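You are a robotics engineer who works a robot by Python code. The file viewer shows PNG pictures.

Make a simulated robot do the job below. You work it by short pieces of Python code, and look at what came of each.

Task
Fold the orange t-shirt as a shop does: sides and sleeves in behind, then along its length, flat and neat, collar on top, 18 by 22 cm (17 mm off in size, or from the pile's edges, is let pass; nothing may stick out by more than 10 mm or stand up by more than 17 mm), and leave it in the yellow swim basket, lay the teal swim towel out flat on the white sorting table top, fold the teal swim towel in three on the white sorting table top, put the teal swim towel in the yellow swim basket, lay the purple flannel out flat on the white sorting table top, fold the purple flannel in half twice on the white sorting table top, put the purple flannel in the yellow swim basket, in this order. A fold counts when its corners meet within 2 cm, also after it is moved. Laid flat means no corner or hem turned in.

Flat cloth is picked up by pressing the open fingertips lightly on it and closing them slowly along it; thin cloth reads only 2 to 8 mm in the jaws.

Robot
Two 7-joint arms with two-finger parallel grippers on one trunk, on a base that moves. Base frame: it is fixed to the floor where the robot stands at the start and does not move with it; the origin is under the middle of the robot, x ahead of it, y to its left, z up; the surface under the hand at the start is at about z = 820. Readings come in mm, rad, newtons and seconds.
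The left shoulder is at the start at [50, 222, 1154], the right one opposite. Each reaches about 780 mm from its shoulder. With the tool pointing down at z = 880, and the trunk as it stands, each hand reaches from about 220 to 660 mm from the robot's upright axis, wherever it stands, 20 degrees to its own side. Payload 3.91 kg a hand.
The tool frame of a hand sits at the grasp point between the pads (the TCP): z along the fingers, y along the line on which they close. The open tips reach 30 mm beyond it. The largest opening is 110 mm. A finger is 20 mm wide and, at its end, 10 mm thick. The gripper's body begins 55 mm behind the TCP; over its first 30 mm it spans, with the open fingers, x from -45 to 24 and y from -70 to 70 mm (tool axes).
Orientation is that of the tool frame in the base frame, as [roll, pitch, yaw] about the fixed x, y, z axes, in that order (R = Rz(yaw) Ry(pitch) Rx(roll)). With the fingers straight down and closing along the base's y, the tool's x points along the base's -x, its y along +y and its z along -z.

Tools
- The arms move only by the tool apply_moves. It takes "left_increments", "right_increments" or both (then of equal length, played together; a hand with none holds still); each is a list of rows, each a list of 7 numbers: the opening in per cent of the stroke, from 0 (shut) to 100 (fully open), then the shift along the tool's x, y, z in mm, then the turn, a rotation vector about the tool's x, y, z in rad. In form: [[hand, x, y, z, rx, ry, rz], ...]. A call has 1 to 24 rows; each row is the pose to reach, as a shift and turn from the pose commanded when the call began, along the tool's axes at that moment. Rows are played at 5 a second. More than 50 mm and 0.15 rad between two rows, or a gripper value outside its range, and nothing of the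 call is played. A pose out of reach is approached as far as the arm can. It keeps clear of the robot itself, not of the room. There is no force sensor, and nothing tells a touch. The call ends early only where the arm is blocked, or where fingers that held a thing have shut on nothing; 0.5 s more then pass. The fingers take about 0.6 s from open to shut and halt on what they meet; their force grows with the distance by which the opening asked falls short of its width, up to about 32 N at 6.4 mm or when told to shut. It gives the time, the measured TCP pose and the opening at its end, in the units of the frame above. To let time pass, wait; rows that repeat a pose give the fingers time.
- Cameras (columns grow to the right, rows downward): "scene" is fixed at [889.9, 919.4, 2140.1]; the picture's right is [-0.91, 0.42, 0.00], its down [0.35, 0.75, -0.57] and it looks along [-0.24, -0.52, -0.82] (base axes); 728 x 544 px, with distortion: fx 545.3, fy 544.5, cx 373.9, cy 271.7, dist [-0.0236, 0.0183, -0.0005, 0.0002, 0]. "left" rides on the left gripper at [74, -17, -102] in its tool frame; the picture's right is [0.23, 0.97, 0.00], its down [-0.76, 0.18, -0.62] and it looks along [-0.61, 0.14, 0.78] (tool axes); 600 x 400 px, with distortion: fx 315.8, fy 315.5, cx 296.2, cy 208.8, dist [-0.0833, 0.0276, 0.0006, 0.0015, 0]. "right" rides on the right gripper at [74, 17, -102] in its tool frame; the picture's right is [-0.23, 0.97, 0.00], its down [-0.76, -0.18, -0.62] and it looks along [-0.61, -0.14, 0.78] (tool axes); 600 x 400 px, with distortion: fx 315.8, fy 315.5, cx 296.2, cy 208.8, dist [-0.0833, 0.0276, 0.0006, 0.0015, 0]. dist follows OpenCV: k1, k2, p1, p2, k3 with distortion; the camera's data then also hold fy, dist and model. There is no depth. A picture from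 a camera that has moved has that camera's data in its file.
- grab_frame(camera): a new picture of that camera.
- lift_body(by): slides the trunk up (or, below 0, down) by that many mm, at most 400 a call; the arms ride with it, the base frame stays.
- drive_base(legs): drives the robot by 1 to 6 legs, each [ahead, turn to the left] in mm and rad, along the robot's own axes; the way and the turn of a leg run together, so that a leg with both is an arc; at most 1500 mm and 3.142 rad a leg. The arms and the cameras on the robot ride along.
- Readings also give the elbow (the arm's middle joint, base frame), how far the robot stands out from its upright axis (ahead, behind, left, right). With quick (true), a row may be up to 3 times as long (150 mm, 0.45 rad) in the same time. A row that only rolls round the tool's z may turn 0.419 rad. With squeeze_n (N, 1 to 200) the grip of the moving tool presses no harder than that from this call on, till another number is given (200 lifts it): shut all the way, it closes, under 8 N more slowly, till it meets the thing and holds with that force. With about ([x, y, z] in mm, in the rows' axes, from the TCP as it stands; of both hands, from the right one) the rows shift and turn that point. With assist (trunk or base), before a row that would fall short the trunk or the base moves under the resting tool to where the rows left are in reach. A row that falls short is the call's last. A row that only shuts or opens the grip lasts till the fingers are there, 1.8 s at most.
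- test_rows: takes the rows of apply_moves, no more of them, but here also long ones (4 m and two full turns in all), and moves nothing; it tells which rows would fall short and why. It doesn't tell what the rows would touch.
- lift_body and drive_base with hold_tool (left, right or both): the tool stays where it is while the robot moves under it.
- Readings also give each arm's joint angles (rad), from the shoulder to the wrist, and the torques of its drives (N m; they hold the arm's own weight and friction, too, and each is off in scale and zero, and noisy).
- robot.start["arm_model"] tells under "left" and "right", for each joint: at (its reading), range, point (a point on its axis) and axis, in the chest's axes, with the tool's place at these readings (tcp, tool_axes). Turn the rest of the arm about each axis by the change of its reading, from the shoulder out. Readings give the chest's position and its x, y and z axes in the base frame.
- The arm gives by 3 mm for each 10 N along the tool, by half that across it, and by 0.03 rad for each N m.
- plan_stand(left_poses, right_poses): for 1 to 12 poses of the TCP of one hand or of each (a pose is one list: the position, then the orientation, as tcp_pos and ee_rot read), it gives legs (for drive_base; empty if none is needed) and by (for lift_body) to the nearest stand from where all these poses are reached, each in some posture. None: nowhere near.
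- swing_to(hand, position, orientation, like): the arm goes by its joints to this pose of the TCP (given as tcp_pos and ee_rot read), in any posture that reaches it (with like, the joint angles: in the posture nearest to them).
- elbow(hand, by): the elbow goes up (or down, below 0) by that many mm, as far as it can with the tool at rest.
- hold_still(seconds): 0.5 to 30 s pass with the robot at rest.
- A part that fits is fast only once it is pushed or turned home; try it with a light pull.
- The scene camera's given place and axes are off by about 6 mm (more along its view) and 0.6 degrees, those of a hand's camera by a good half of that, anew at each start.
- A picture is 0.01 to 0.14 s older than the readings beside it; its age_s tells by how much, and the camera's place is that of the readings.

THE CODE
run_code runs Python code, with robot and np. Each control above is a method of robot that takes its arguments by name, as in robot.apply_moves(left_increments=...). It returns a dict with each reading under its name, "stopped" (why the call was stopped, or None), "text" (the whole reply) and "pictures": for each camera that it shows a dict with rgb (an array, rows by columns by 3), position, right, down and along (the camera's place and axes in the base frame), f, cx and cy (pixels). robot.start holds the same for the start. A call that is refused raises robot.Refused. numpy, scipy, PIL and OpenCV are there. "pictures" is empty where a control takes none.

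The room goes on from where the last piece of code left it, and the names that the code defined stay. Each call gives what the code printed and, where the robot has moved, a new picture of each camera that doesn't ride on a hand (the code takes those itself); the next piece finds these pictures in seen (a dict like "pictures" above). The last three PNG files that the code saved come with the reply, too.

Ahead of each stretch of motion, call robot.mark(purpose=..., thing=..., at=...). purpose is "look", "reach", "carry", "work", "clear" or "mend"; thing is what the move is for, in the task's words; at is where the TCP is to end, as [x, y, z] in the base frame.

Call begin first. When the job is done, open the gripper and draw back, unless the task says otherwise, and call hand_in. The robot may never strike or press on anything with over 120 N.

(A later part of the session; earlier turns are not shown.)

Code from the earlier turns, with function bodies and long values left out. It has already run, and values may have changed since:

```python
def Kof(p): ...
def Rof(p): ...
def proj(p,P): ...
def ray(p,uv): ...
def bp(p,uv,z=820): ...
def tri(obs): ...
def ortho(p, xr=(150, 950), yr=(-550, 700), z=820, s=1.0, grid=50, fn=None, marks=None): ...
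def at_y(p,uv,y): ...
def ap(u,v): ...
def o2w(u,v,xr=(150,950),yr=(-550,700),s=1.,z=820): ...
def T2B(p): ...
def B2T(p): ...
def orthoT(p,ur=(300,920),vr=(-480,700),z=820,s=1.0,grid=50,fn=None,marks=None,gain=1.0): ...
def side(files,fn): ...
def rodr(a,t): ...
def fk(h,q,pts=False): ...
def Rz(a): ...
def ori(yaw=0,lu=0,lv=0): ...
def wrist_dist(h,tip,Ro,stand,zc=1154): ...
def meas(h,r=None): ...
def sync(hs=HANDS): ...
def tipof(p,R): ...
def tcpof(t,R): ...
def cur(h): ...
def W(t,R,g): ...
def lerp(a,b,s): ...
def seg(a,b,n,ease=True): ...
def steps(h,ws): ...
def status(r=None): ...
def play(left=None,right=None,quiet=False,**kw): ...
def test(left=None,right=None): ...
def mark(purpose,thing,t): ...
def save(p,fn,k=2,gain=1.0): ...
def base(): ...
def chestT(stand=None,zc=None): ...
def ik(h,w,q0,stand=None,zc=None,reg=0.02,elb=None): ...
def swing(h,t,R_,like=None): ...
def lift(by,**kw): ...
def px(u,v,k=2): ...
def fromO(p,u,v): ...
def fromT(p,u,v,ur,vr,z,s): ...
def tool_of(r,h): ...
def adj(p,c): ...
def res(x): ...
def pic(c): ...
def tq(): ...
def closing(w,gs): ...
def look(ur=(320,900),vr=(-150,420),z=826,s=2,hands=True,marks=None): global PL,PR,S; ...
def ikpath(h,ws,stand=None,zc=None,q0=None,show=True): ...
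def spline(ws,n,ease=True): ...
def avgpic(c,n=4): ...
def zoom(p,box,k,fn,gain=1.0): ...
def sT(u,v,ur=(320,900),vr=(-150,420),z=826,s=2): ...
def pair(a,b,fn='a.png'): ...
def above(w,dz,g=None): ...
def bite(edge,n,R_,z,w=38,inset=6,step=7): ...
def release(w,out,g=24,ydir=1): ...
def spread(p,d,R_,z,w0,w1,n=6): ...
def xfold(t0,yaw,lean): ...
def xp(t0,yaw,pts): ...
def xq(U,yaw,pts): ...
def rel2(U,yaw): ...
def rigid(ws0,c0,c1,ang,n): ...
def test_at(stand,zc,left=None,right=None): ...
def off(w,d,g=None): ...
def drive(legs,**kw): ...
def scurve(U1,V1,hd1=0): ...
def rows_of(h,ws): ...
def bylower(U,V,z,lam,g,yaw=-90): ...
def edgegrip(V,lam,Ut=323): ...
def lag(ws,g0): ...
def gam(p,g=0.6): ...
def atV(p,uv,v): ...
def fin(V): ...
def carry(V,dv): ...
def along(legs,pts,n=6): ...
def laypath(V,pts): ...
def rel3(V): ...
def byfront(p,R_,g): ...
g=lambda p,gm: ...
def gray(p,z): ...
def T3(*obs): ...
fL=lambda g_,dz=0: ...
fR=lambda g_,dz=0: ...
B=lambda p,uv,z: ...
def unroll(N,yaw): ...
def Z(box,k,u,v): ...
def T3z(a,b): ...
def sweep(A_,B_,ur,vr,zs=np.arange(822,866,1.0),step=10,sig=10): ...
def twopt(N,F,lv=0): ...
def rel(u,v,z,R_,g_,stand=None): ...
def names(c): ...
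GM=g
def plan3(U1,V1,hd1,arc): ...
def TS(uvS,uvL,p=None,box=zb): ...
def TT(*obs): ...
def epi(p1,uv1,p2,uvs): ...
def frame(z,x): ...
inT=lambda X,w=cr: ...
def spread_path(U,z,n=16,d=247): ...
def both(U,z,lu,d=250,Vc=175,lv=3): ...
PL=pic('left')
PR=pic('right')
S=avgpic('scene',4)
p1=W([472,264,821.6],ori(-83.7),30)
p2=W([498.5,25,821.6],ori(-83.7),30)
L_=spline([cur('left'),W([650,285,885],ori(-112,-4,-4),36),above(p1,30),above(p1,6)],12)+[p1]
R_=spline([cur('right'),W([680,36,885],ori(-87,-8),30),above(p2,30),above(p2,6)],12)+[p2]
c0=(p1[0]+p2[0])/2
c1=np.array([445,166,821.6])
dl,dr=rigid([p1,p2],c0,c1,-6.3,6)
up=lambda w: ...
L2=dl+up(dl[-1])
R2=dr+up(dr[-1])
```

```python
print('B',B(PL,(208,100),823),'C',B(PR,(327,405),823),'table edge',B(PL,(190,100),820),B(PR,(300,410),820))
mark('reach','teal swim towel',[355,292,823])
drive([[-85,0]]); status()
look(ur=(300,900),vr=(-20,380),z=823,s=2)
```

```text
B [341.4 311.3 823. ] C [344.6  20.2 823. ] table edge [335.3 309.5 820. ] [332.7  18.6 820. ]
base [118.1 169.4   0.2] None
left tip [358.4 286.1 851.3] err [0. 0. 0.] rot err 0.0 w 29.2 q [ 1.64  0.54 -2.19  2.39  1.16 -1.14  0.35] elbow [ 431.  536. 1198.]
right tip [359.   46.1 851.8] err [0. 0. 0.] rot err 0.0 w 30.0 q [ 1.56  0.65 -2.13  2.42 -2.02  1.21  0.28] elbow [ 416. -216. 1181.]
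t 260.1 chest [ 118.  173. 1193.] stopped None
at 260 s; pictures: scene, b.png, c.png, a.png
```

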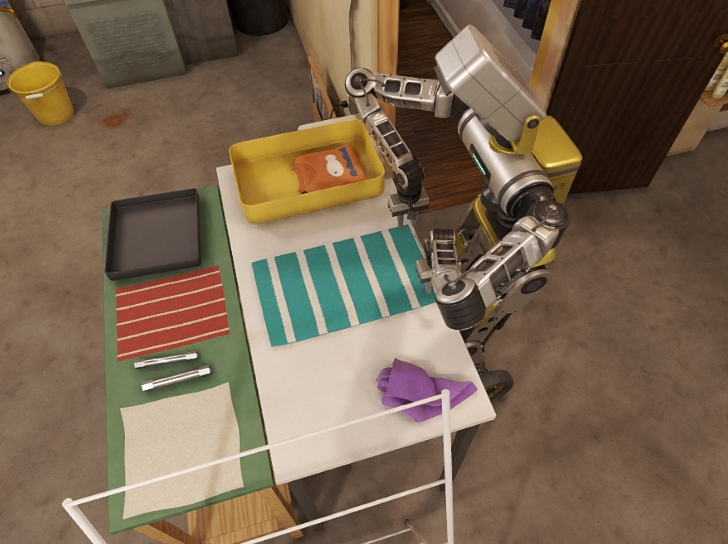

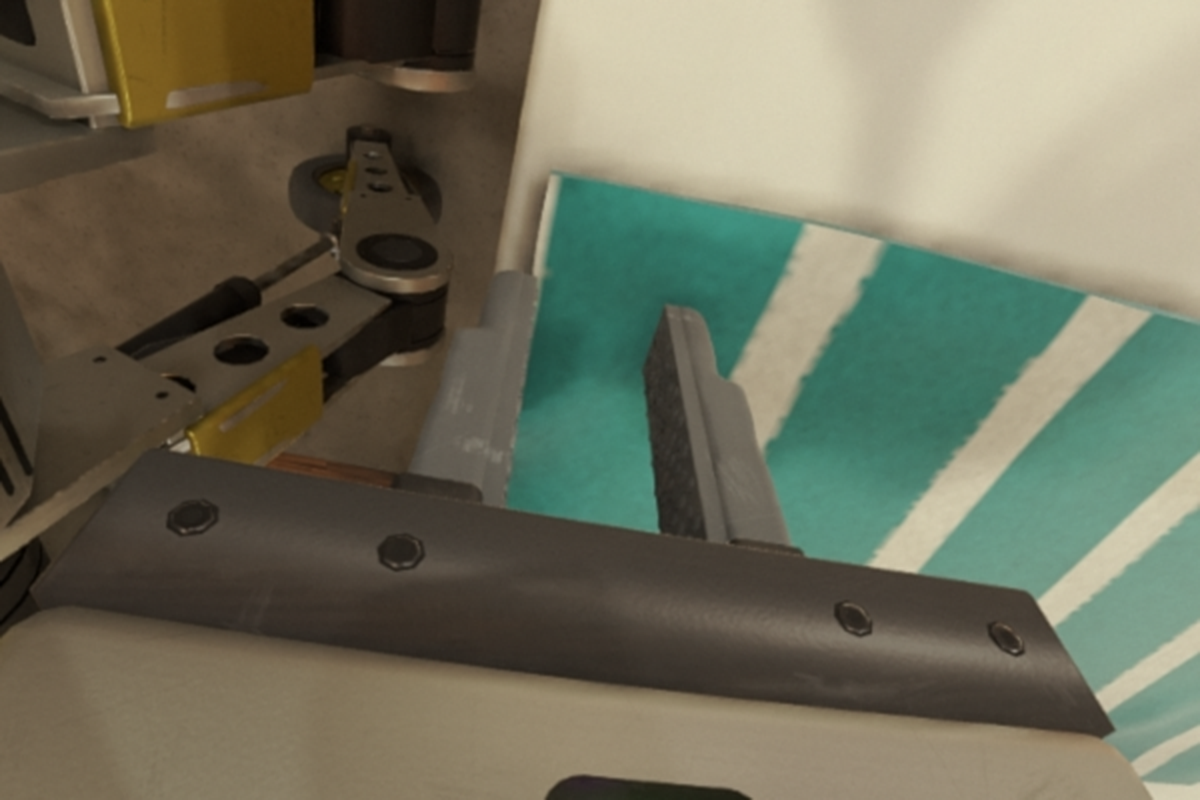

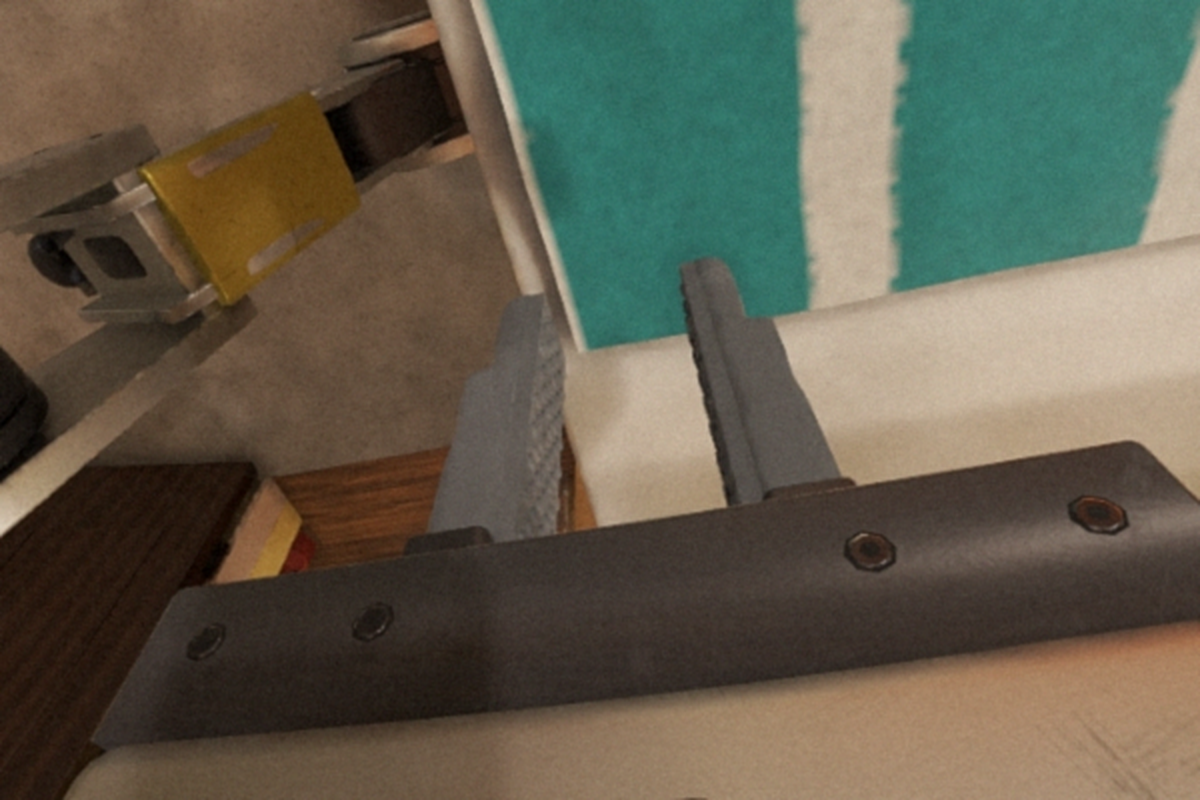

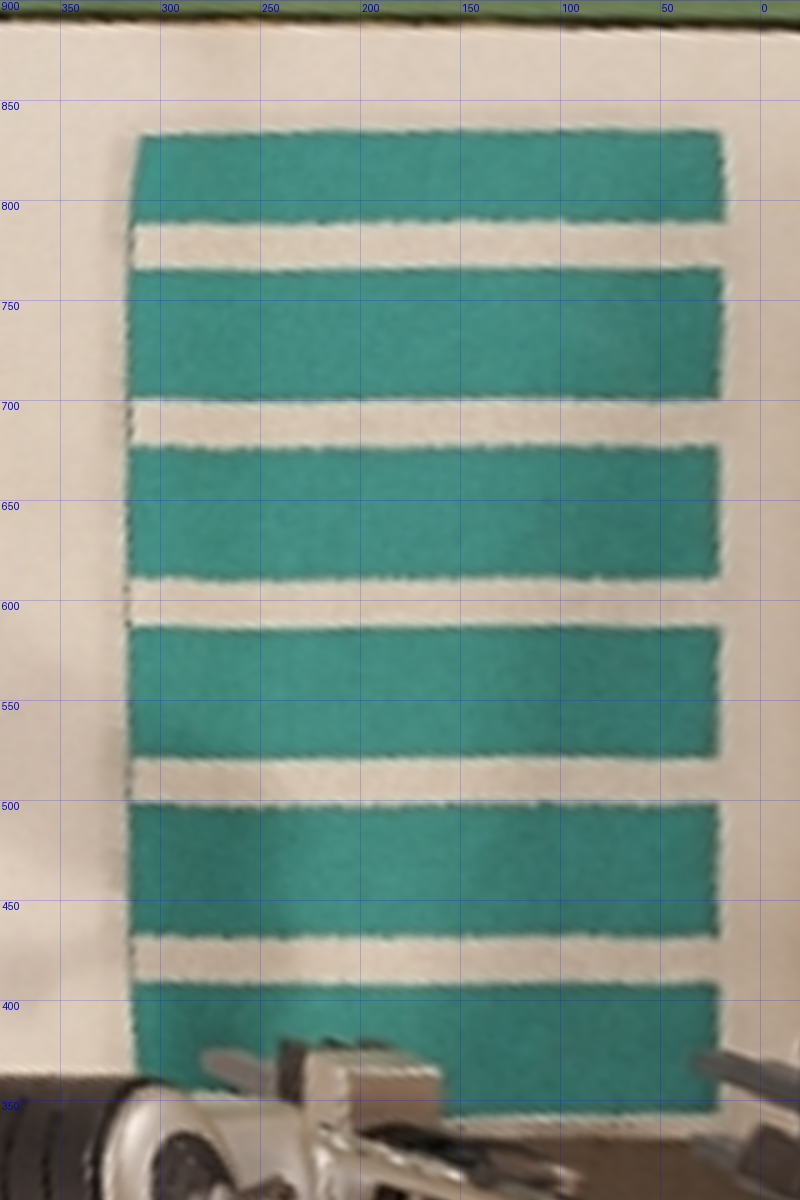

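```python
robot.hold_still(seconds=1.0)
Rs=ori(-90,-5); ys=Rs[:,1]
IL=np.array([367.5,290,821.4]); IR=np.array([369.5,43,821.4])
sc_=lambda I,g_,dz=0: W(I-ys*g_/2+[0,0,dz],Rs,g_)
L_=[above(sc_(IL,29),12),above(sc_(IL,29),3),sc_(IL,29)]+lag([sc_(IL,g_) for g_ in (23,17,12)],29)
R_=[above(sc_(IR,29),12),above(sc_(IR,29),3),sc_(IR,29)]+lag([sc_(IR,g_) for g_ in (23,17,12)],29)
r=test(L_,R_)
if 'every row' in r['text']:
    play(L_,R_); PL=pic('left'); PR=pic('right'); zoom(GM(PL,.8),(200,60,400,240),5,'b.png'); zoom(GM(PR,.8),(200,60,400,240),5,'c.png')
```

```text
every row is in reach
STOPPED time_s: 263.8
left_tcp_pos: [393.3, 239.6, 853.5]
left_ee_rot: [3.053, 0.004, 1.435]
left_gripper_width: 12.6
left_joint angles: [1.55, 0.518, -2.253, 2.388, 0.923, -1.168, 0.461]
left_joint torques: [9.02, 0.6, 2.88, 1.65, -0.07, 0.03, -0.02]
left_elbow: [499.0, 469.0, 1174.0]
right_tcp_pos: [362.5, -4.4, 853.3]
right_ee_rot: [3.054, -0.003, 1.442]
right_gripper_width: 11.8
right_joint angles: [1.477, 0.635, -2.192, 2.407, -2.246, 1.227, 0.368]
right_joint torques: [11.98, -0.38, 4.19, 2.8, -0.05, 0.12, -0.1]
right_elbow: [384.0, -265.0, 1158.0]
left joints allow a turn about the tool's z of: [3.665, -3.491]
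right joints allow a turn about the tool's z of: [3.665, -3.665]
trunk travel left (down, up): [-435.0, 48.0]
robot x, y, heading: [139.1, 152.3, -0.13]
stands out: [380.0, 290.0, 430.0, 460.0]
chest position: [139.5, 156.2, 1192.7]
chest axes: [[0.9916, -0.1291, 0.0002], [0.1291, 0.9916, 0.0], [-0.0002, 0.0001, 1.0]]
stopped in row 7 (right hand): the held thing left the tool; the commanded pose is now the measured one
left tip [360.8 289.4 823.6] err [-0.7 -0.6  2.7] rot err 0.005 w 12.6 q [ 1.55  0.52 -2.25  2.39  0.92 -1.17  0.46] elbow [ 433.  531. 1174.]
right tip [362.5  43.7 823.4] err [-1.   0.7  2.5] rot err 0.005 w 11.8 q [ 1.48  0.64 -2.19  2.41 -2.25  1.23  0.37] elbow [ 416. -212. 1158.]
t 263.8 chest [ 118.  173. 1193.] stopped stopped in row 7 (right hand): the held thing left the tool; the commanded pose is now the measured one
at 264 s; pictures: scene, b.png, c.png
```

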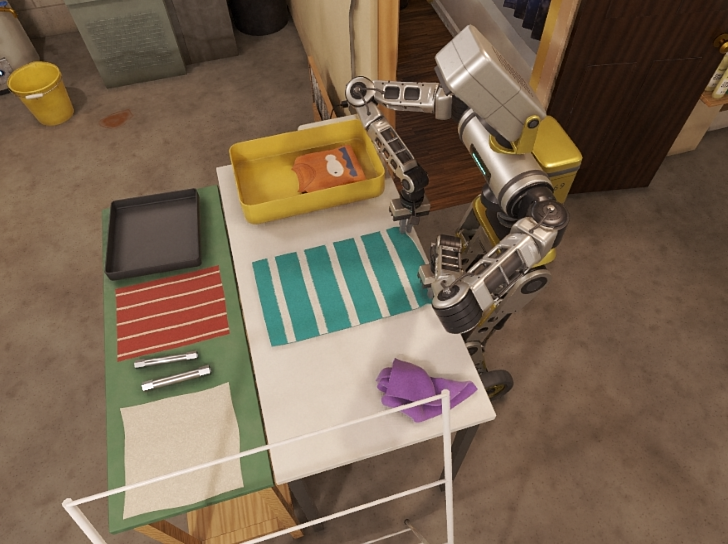

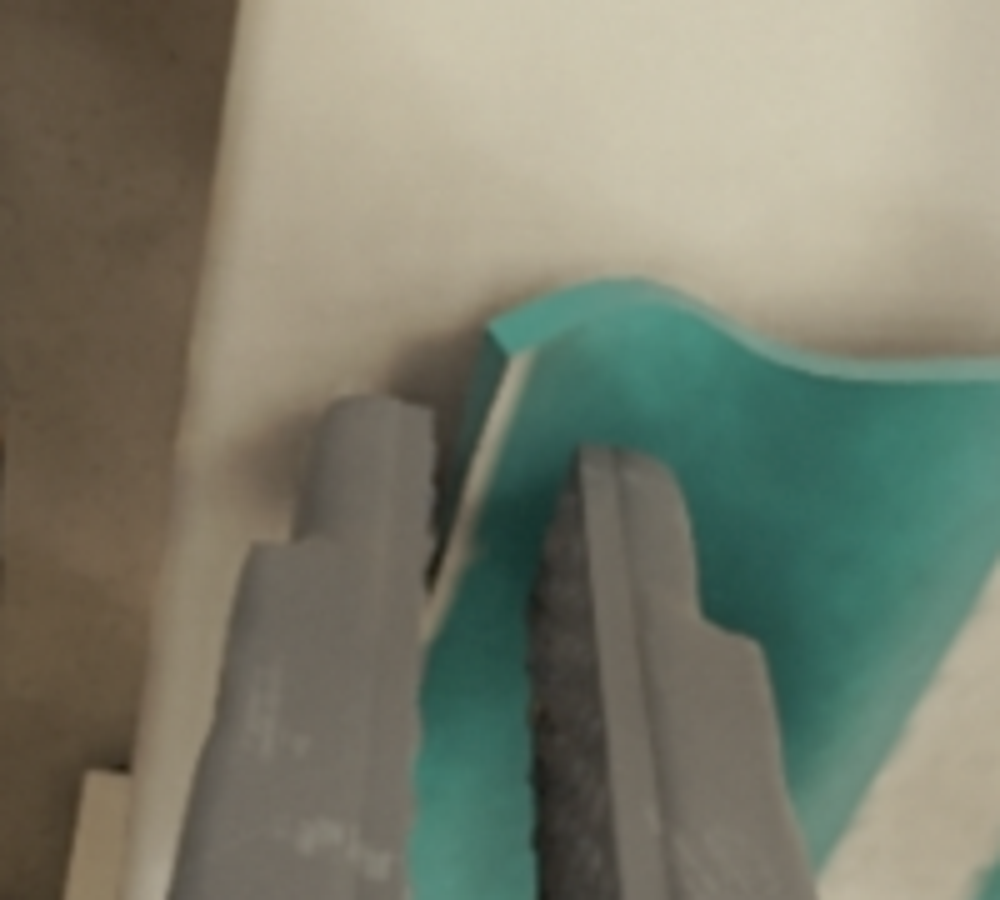

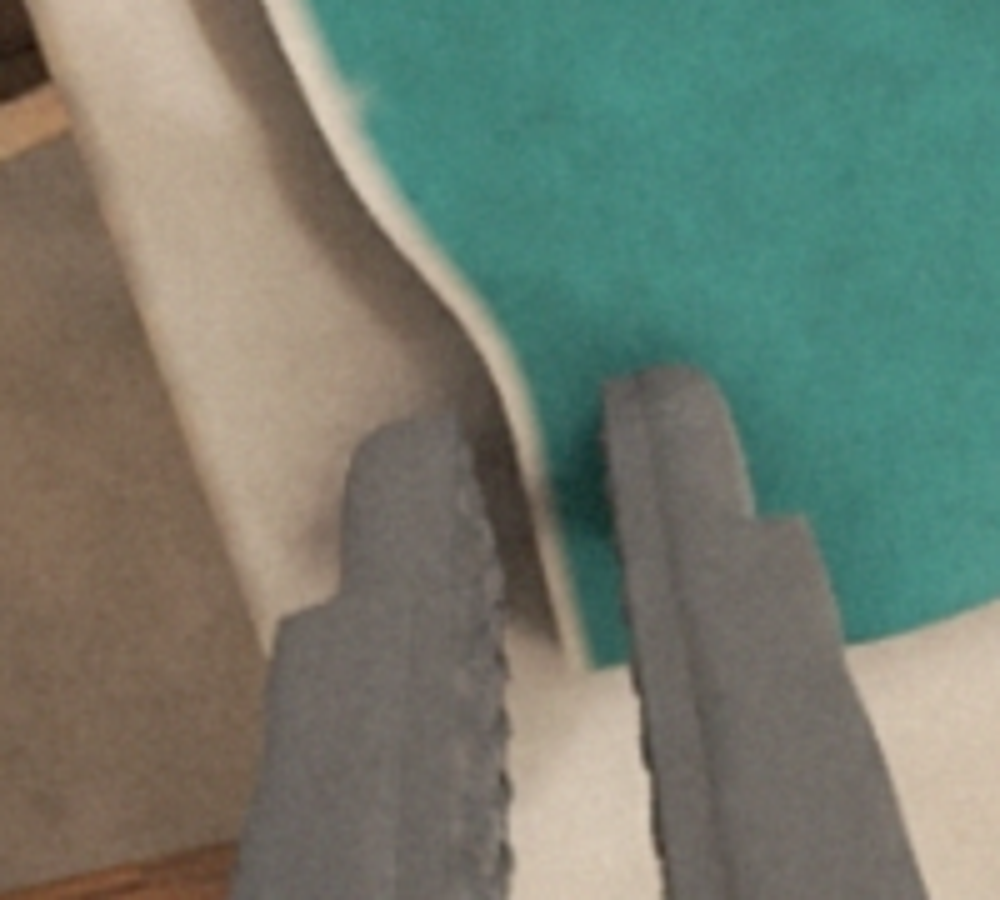

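```python
cl,cr=cur('left'),cur('right'); R0_=ori(-90,0)
def back(c): return [W(c[0]+[-3,0,-2],ori(-90,2),12),W(c[0]+[-9,0,-2],ori(-90,4),12),W(c[0]+[-14,0,-2],ori(-90,4),12),W(c[0]+[-12,0,8],ori(-90,2),14),W(c[0]+[2,0,16],R0_,40)]
mark('mend','teal swim towel',cl[0]+[2,0,16])
play(back(cl),back(cr)); PL=pic('left'); PR=pic('right')
pair(dict(p=GM(PL,.8),ur=(310,450),vr=(230,340),z=824,s=5,grid=10),dict(p=GM(PR,.8),ur=(310,450),vr=(0,110),z=824,s=5,grid=10),'a.png')
```

```text
left tip [363.  289.5 839.3] err [ 0.2  0.1 -0.3] rot err 0.005 w 40.0 q [ 1.61  0.55 -2.21  2.36  1.13 -1.12  0.33] elbow [ 430.  538. 1192.]
right tip [365.1  43.9 839.3] err [ 0.5  0.3 -0.1] rot err 0.003 w 40.0 q [ 1.53  0.66 -2.14  2.38 -2.04  1.19  0.25] elbow [ 413. -217. 1173.]
t 265.2 chest [ 118.  173. 1193.] stopped None
at 265 s; pictures: scene, a.png
```

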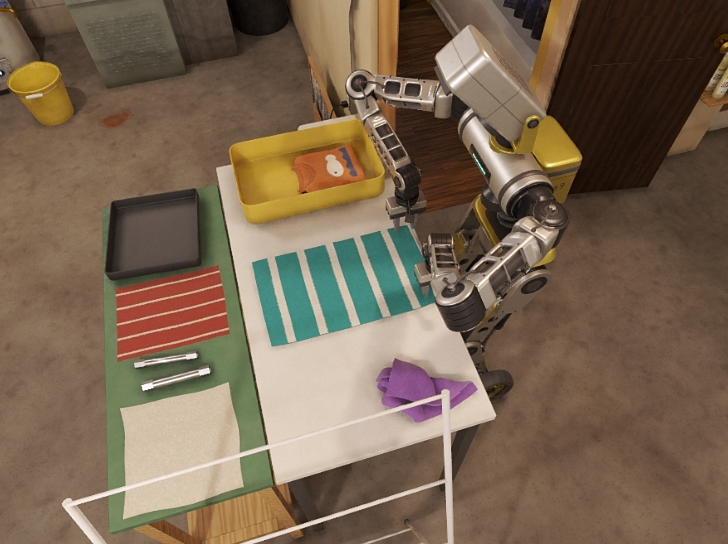

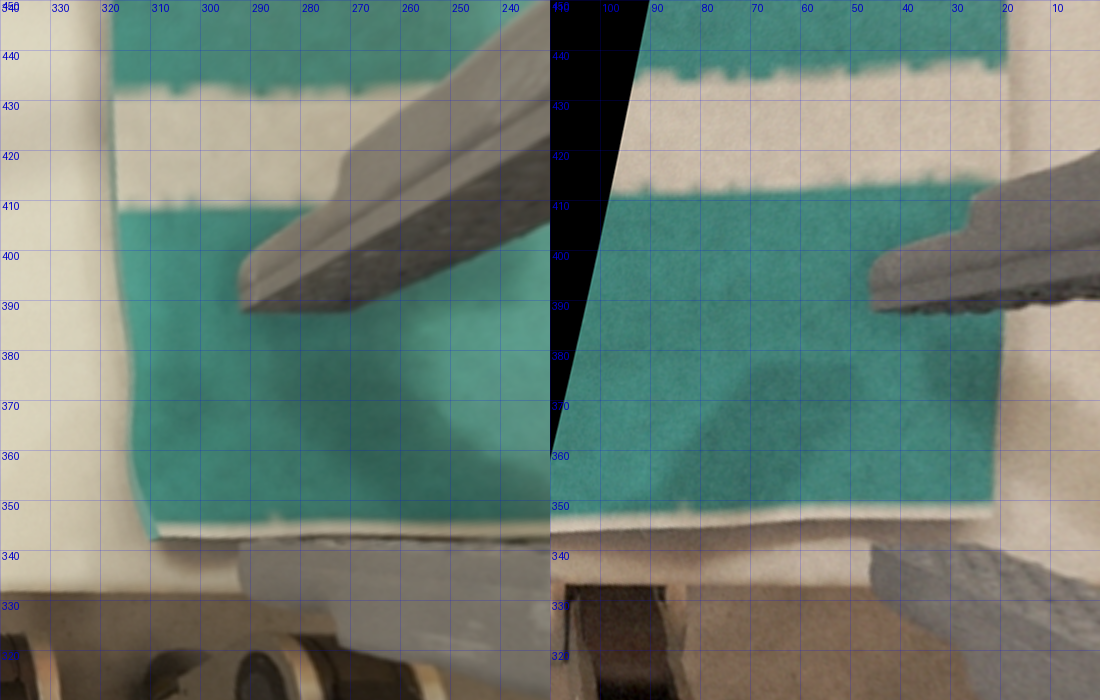

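```python
ll,rl=bite((342.5,291),(-1,0),R0_,821.0,w=38,inset=7); lr,rr=bite((346.5,44),(-1,0),R0_,821.0,w=38,inset=7)
L_=[above(ll,7),ll]+rl[:-1]; R_=[above(lr,7),lr]+rr[:-1]
for w in L_: print(w[0],w[2])
mark('reach','teal swim towel',ll[0])
play(L_,R_); PL=pic('left'); PR=pic('right'); zoom(GM(PL,.8),(200,60,400,240),5,'b.png'); zoom(GM(PR,.8),(200,60,400,240),5,'c.png')
```

```text
[368.5 291.  828. ] 38.0
[368.5 291.  821. ] 38.0
[372. 291. 821.] 38.0
[375.5 291.  821. ] 31.0
[379. 291. 821.] 24.0
[382.5 291.  821. ] 17.0
[386. 291. 821.] 10.0
[386.5 291.  821. ] 0.0
left tip [385.  290.4 823.8] err [-1.5 -0.6  2.8] rot err 0.008 w 4.4 q [ 1.59  0.55 -2.22  2.26  1.14 -1.08  0.24] elbow [ 428.  539. 1186.]
right tip [389.3  45.  823.9] err [-1.2  1.   2.9] rot err 0.011 w 4.1 q [ 1.52  0.65 -2.15  2.27 -2.02  1.13  0.16] elbow [ 415. -215. 1171.]
t 271.7 chest [ 117.  173. 1194.] stopped None
at 272 s; pictures: scene, b.png, c.png
```

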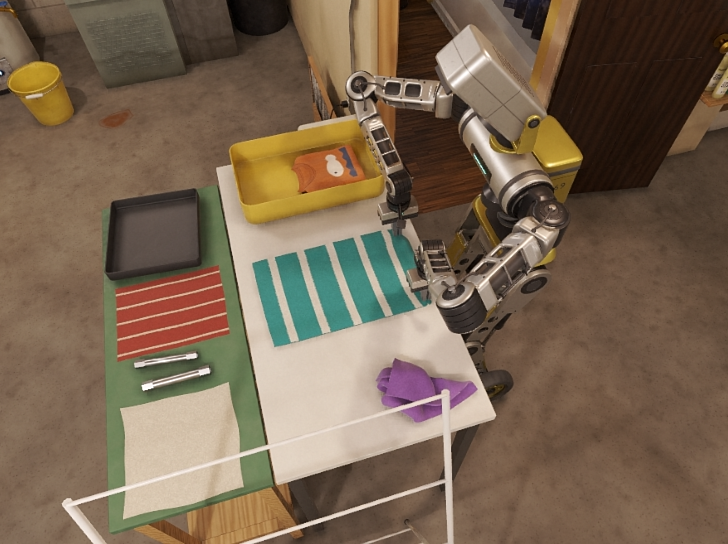

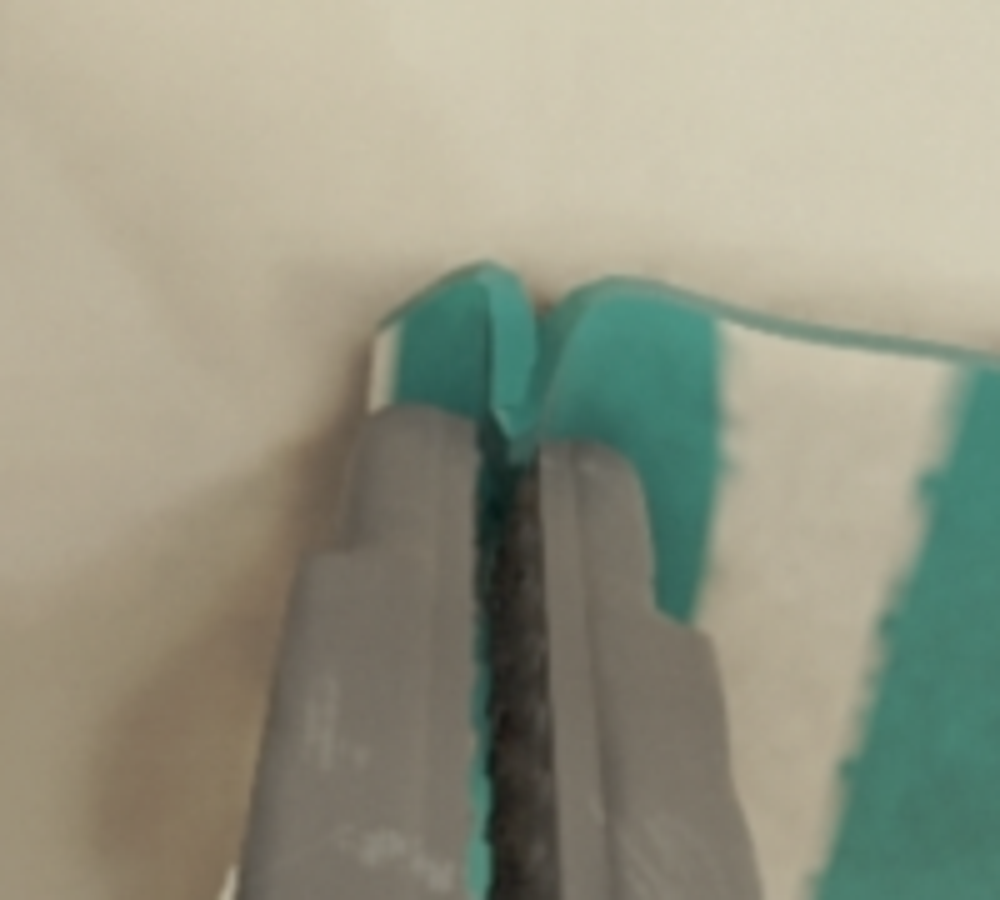

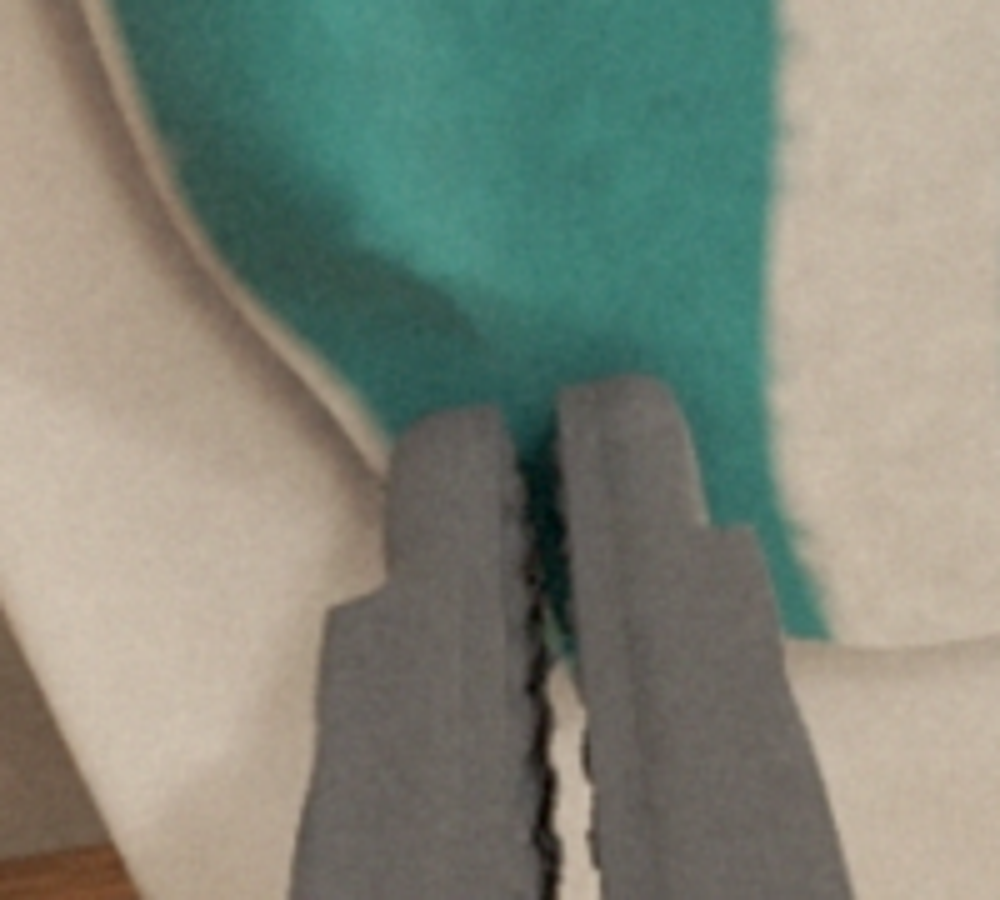

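```python
VL,VR=291,44
hp=lambda U,z,lu,dU=0:(W([U,VL,z],ori(-90,lu),0),W([U+dU,VR,z],ori(-90,lu),0))
ws=[hp(395,850,0,4),hp(420,890,2,3),hp(458,918,6,1)]
L_=spline([cur('left')]+[w[0] for w in ws],5); R_=spline([cur('right')]+[w[1] for w in ws],5)
mark('work','teal swim towel',[610,VL,840])
play(L_,R_,quiet=True)
drive([[203-base()[0],0]])
ws=[hp(578,892,28,-1),hp(603,858,40,-2),hp(610,838,45,-2)]
L_=spline([cur('left')]+[w[0] for w in ws],7); R_=spline([cur('right')]+[w[1] for w in ws],7)
print(steps('left',L_),steps('right',R_)); r=test(L_+release(L_[-1],(1,0)),R_+release(R_[-1],(1,0)))
r=test(L_,R_)
if 'every row' in r['text']:
    play(L_,R_); look(ur=(400,900),vr=(-20,380),z=826,s=2)
```

```text
base [2.008e+02 1.753e+02 2.000e-01] None
(np.float64(24.412178461844366), 0.1315991988212209) (np.float64(23.984193074039446), 0.13234854233293206)
left hand would fall short: row 13, 14 (row 13: joint 4, 6 at its end (1 is at the shoulder); short by 3.0 mm and 0.0 rad; the last pose is in reach with the trunk moved by -50.0 mm; with assist the robot looks for a place from which the rows are in reach)
every row is in reach
left tip [609.5 289.9 838.6] err [-0.5 -1.1  0.6] rot err 0.004 w 4.1 q [ 1.34  0.14 -1.96  0.74  2.15 -1.78 -1.03] elbow [ 539.  421. 1119.]
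right tip [607.8  44.5 838.6] err [-0.2  0.5  0.6] rot err 0.002 w 3.3 q [ 1.33  0.2  -1.92  0.78 -1.03  1.79 -1.01] elbow [ 538.  -87. 1118.]
t 276.9 chest [ 203.  173. 1196.] stopped None
at 277 s; pictures: scene, b.png, c.png, a.png
```

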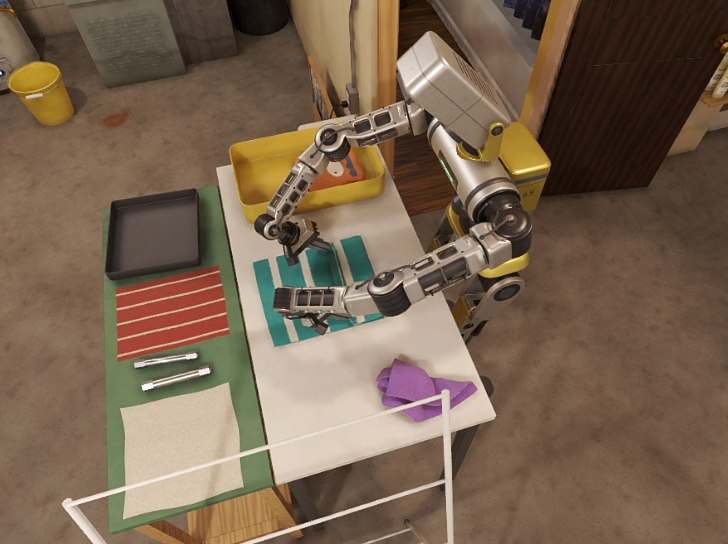

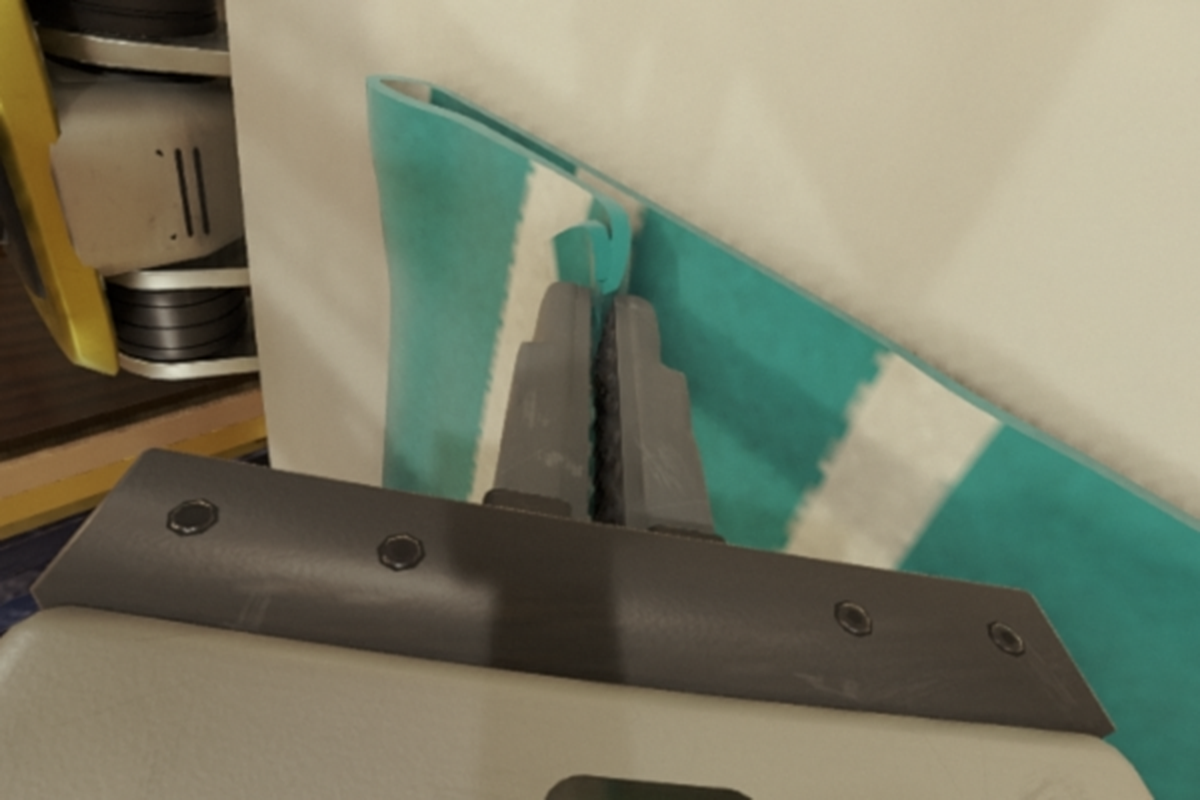

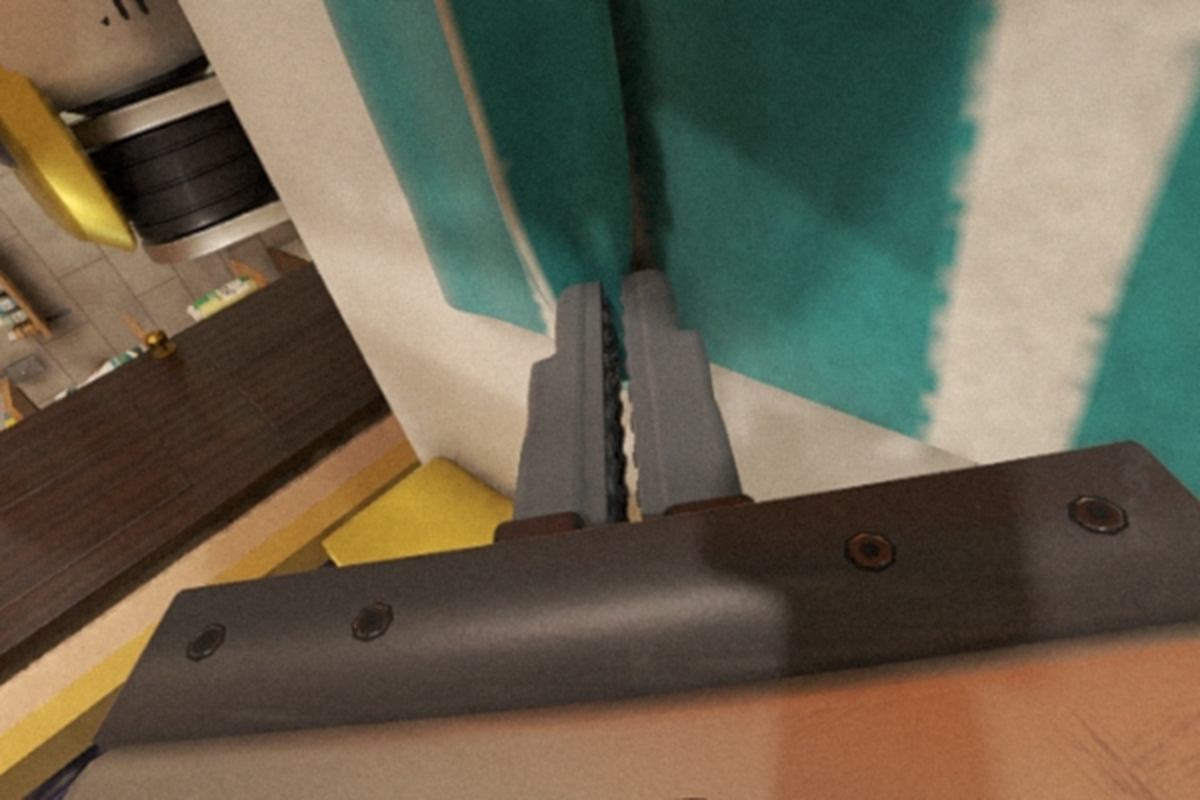

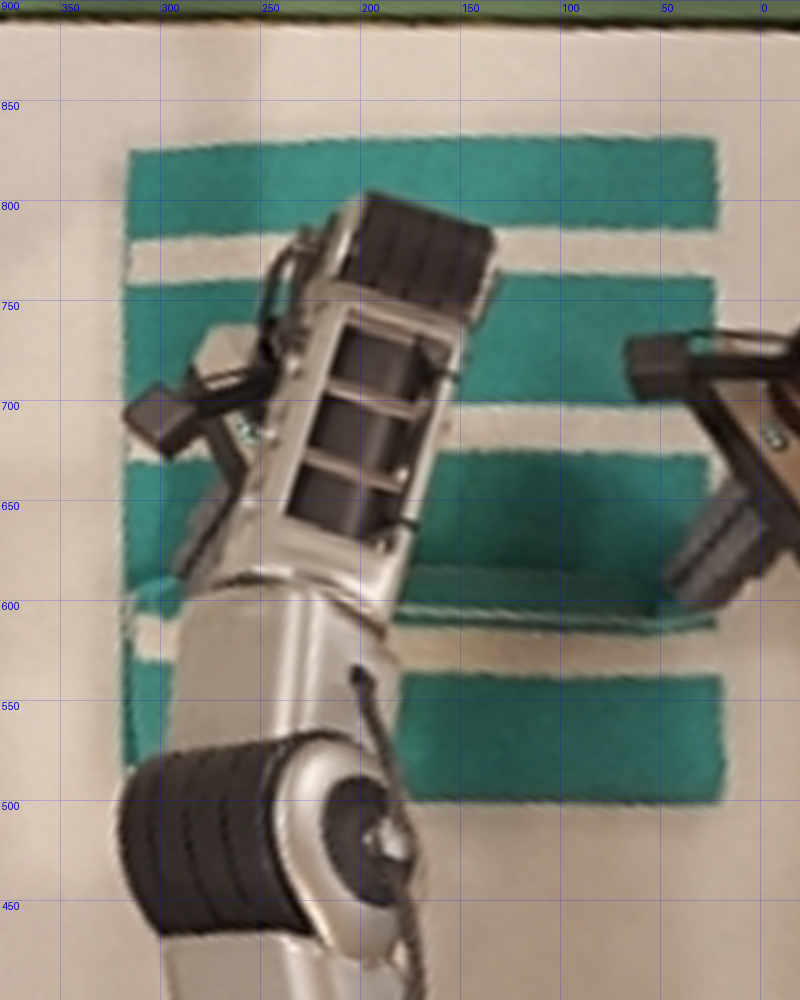

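```python
def rel2(w,lam0,lam1,sgn=1,g_=26):
    t=w[0]; out=[]
    seq=[(2,0,lam0,0),(0,5,lam0,12),(2,8,lam0-3,g_),(16,7,lam0-7,g_),(32,6,lam0-11,g_),(48,7,lam0-15,g_),(62,16,lam1+4,g_+4),(75,36,lam1,g_+10)]
    for du,dz,lam,gg in seq: out.append(W(t+[sgn*du,0,dz],ori(-90,sgn*lam),gg))
    return out
L_=rel2(off(cur('left'),[-2,0,0]),45,20); R_=rel2(off(cur('right'),[4,0,0]),45,20)
print(steps('left',L_),steps('right',R_)); r=test(L_,R_)
if 'every row' in r['text']:
    mark('clear','teal swim towel',L_[-1][0])
    play(L_,R_); look(ur=(400,900),vr=(-20,380),z=826,s=2)
```

```text
(np.float64(23.543203594650834), 0.10471975511965971) (np.float64(23.543203594650834), 0.10471975511965971)
every row is in reach
left tip [683.  290.3 874.9] err [ 0.  -0.7  0.9] rot err 0.002 w 36.3 q [ 1.56  0.26 -2.    1.03  2.02 -1.47 -0.9 ] elbow [ 545.  455. 1183.]
right tip [687.   44.3 874.5] err [0.  0.3 0.5] rot err 0.003 w 35.5 q [ 1.51  0.31 -1.91  1.03 -1.21  1.51 -0.9 ] elbow [ 543. -119. 1172.]
t 279.3 chest [ 203.  173. 1196.] stopped None
at 279 s; pictures: scene, b.png, c.png, a.png
```

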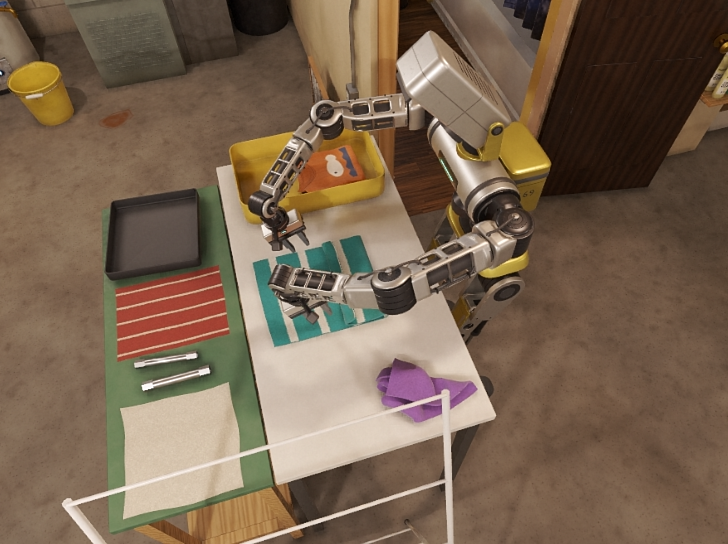

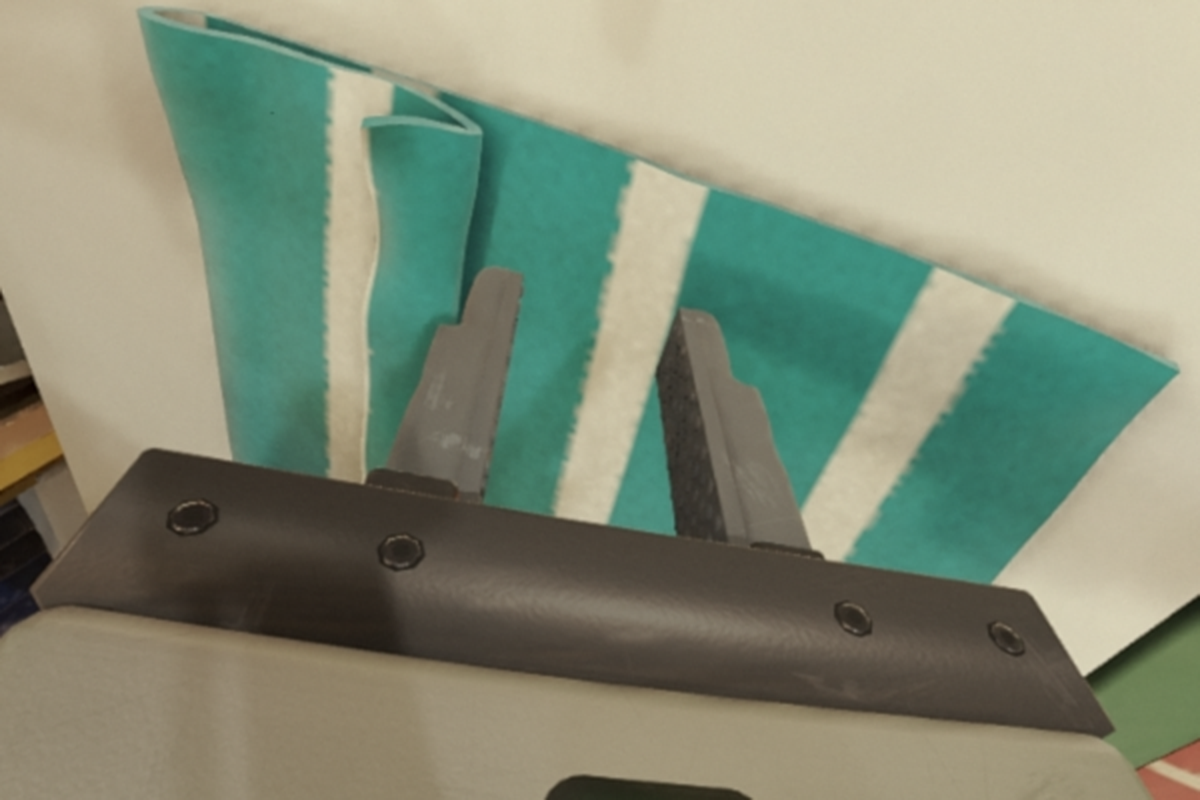

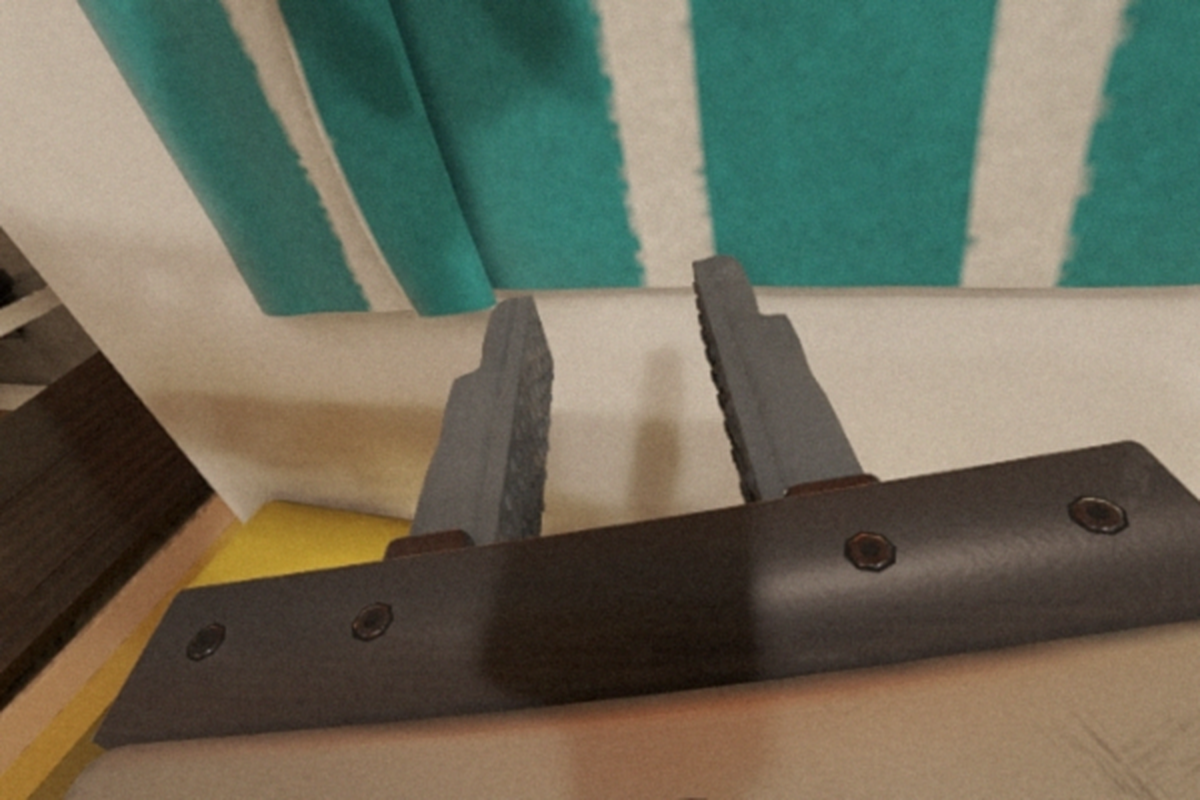

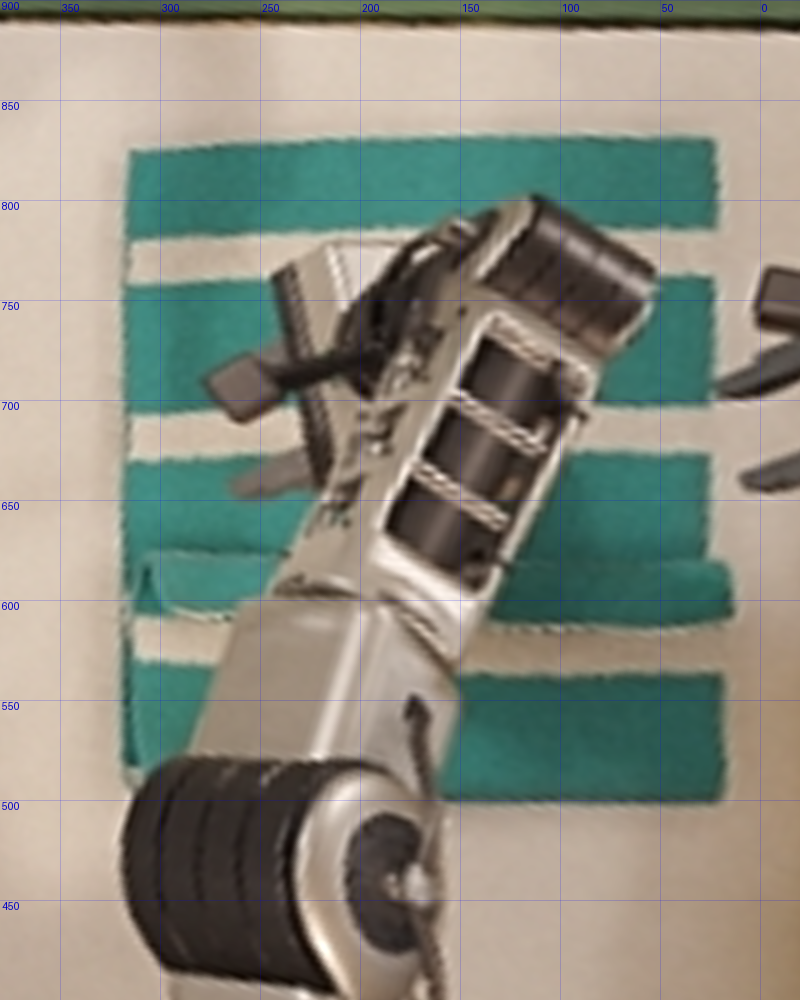

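```python
S=avgpic('scene',4); sb=((300,225),8); zoom(S,(300,225,400,340),8,'a.png')
PL_a,PR_a=PL,PR
pair(dict(p=PL,ur=(480,700),vr=(200,340),z=830,s=4,grid=10),dict(p=PR,ur=(480,700),vr=(0,140),z=830,s=4,grid=10),'b.png')
```

```text
at 279 s; pictures: a.png, b.png
```

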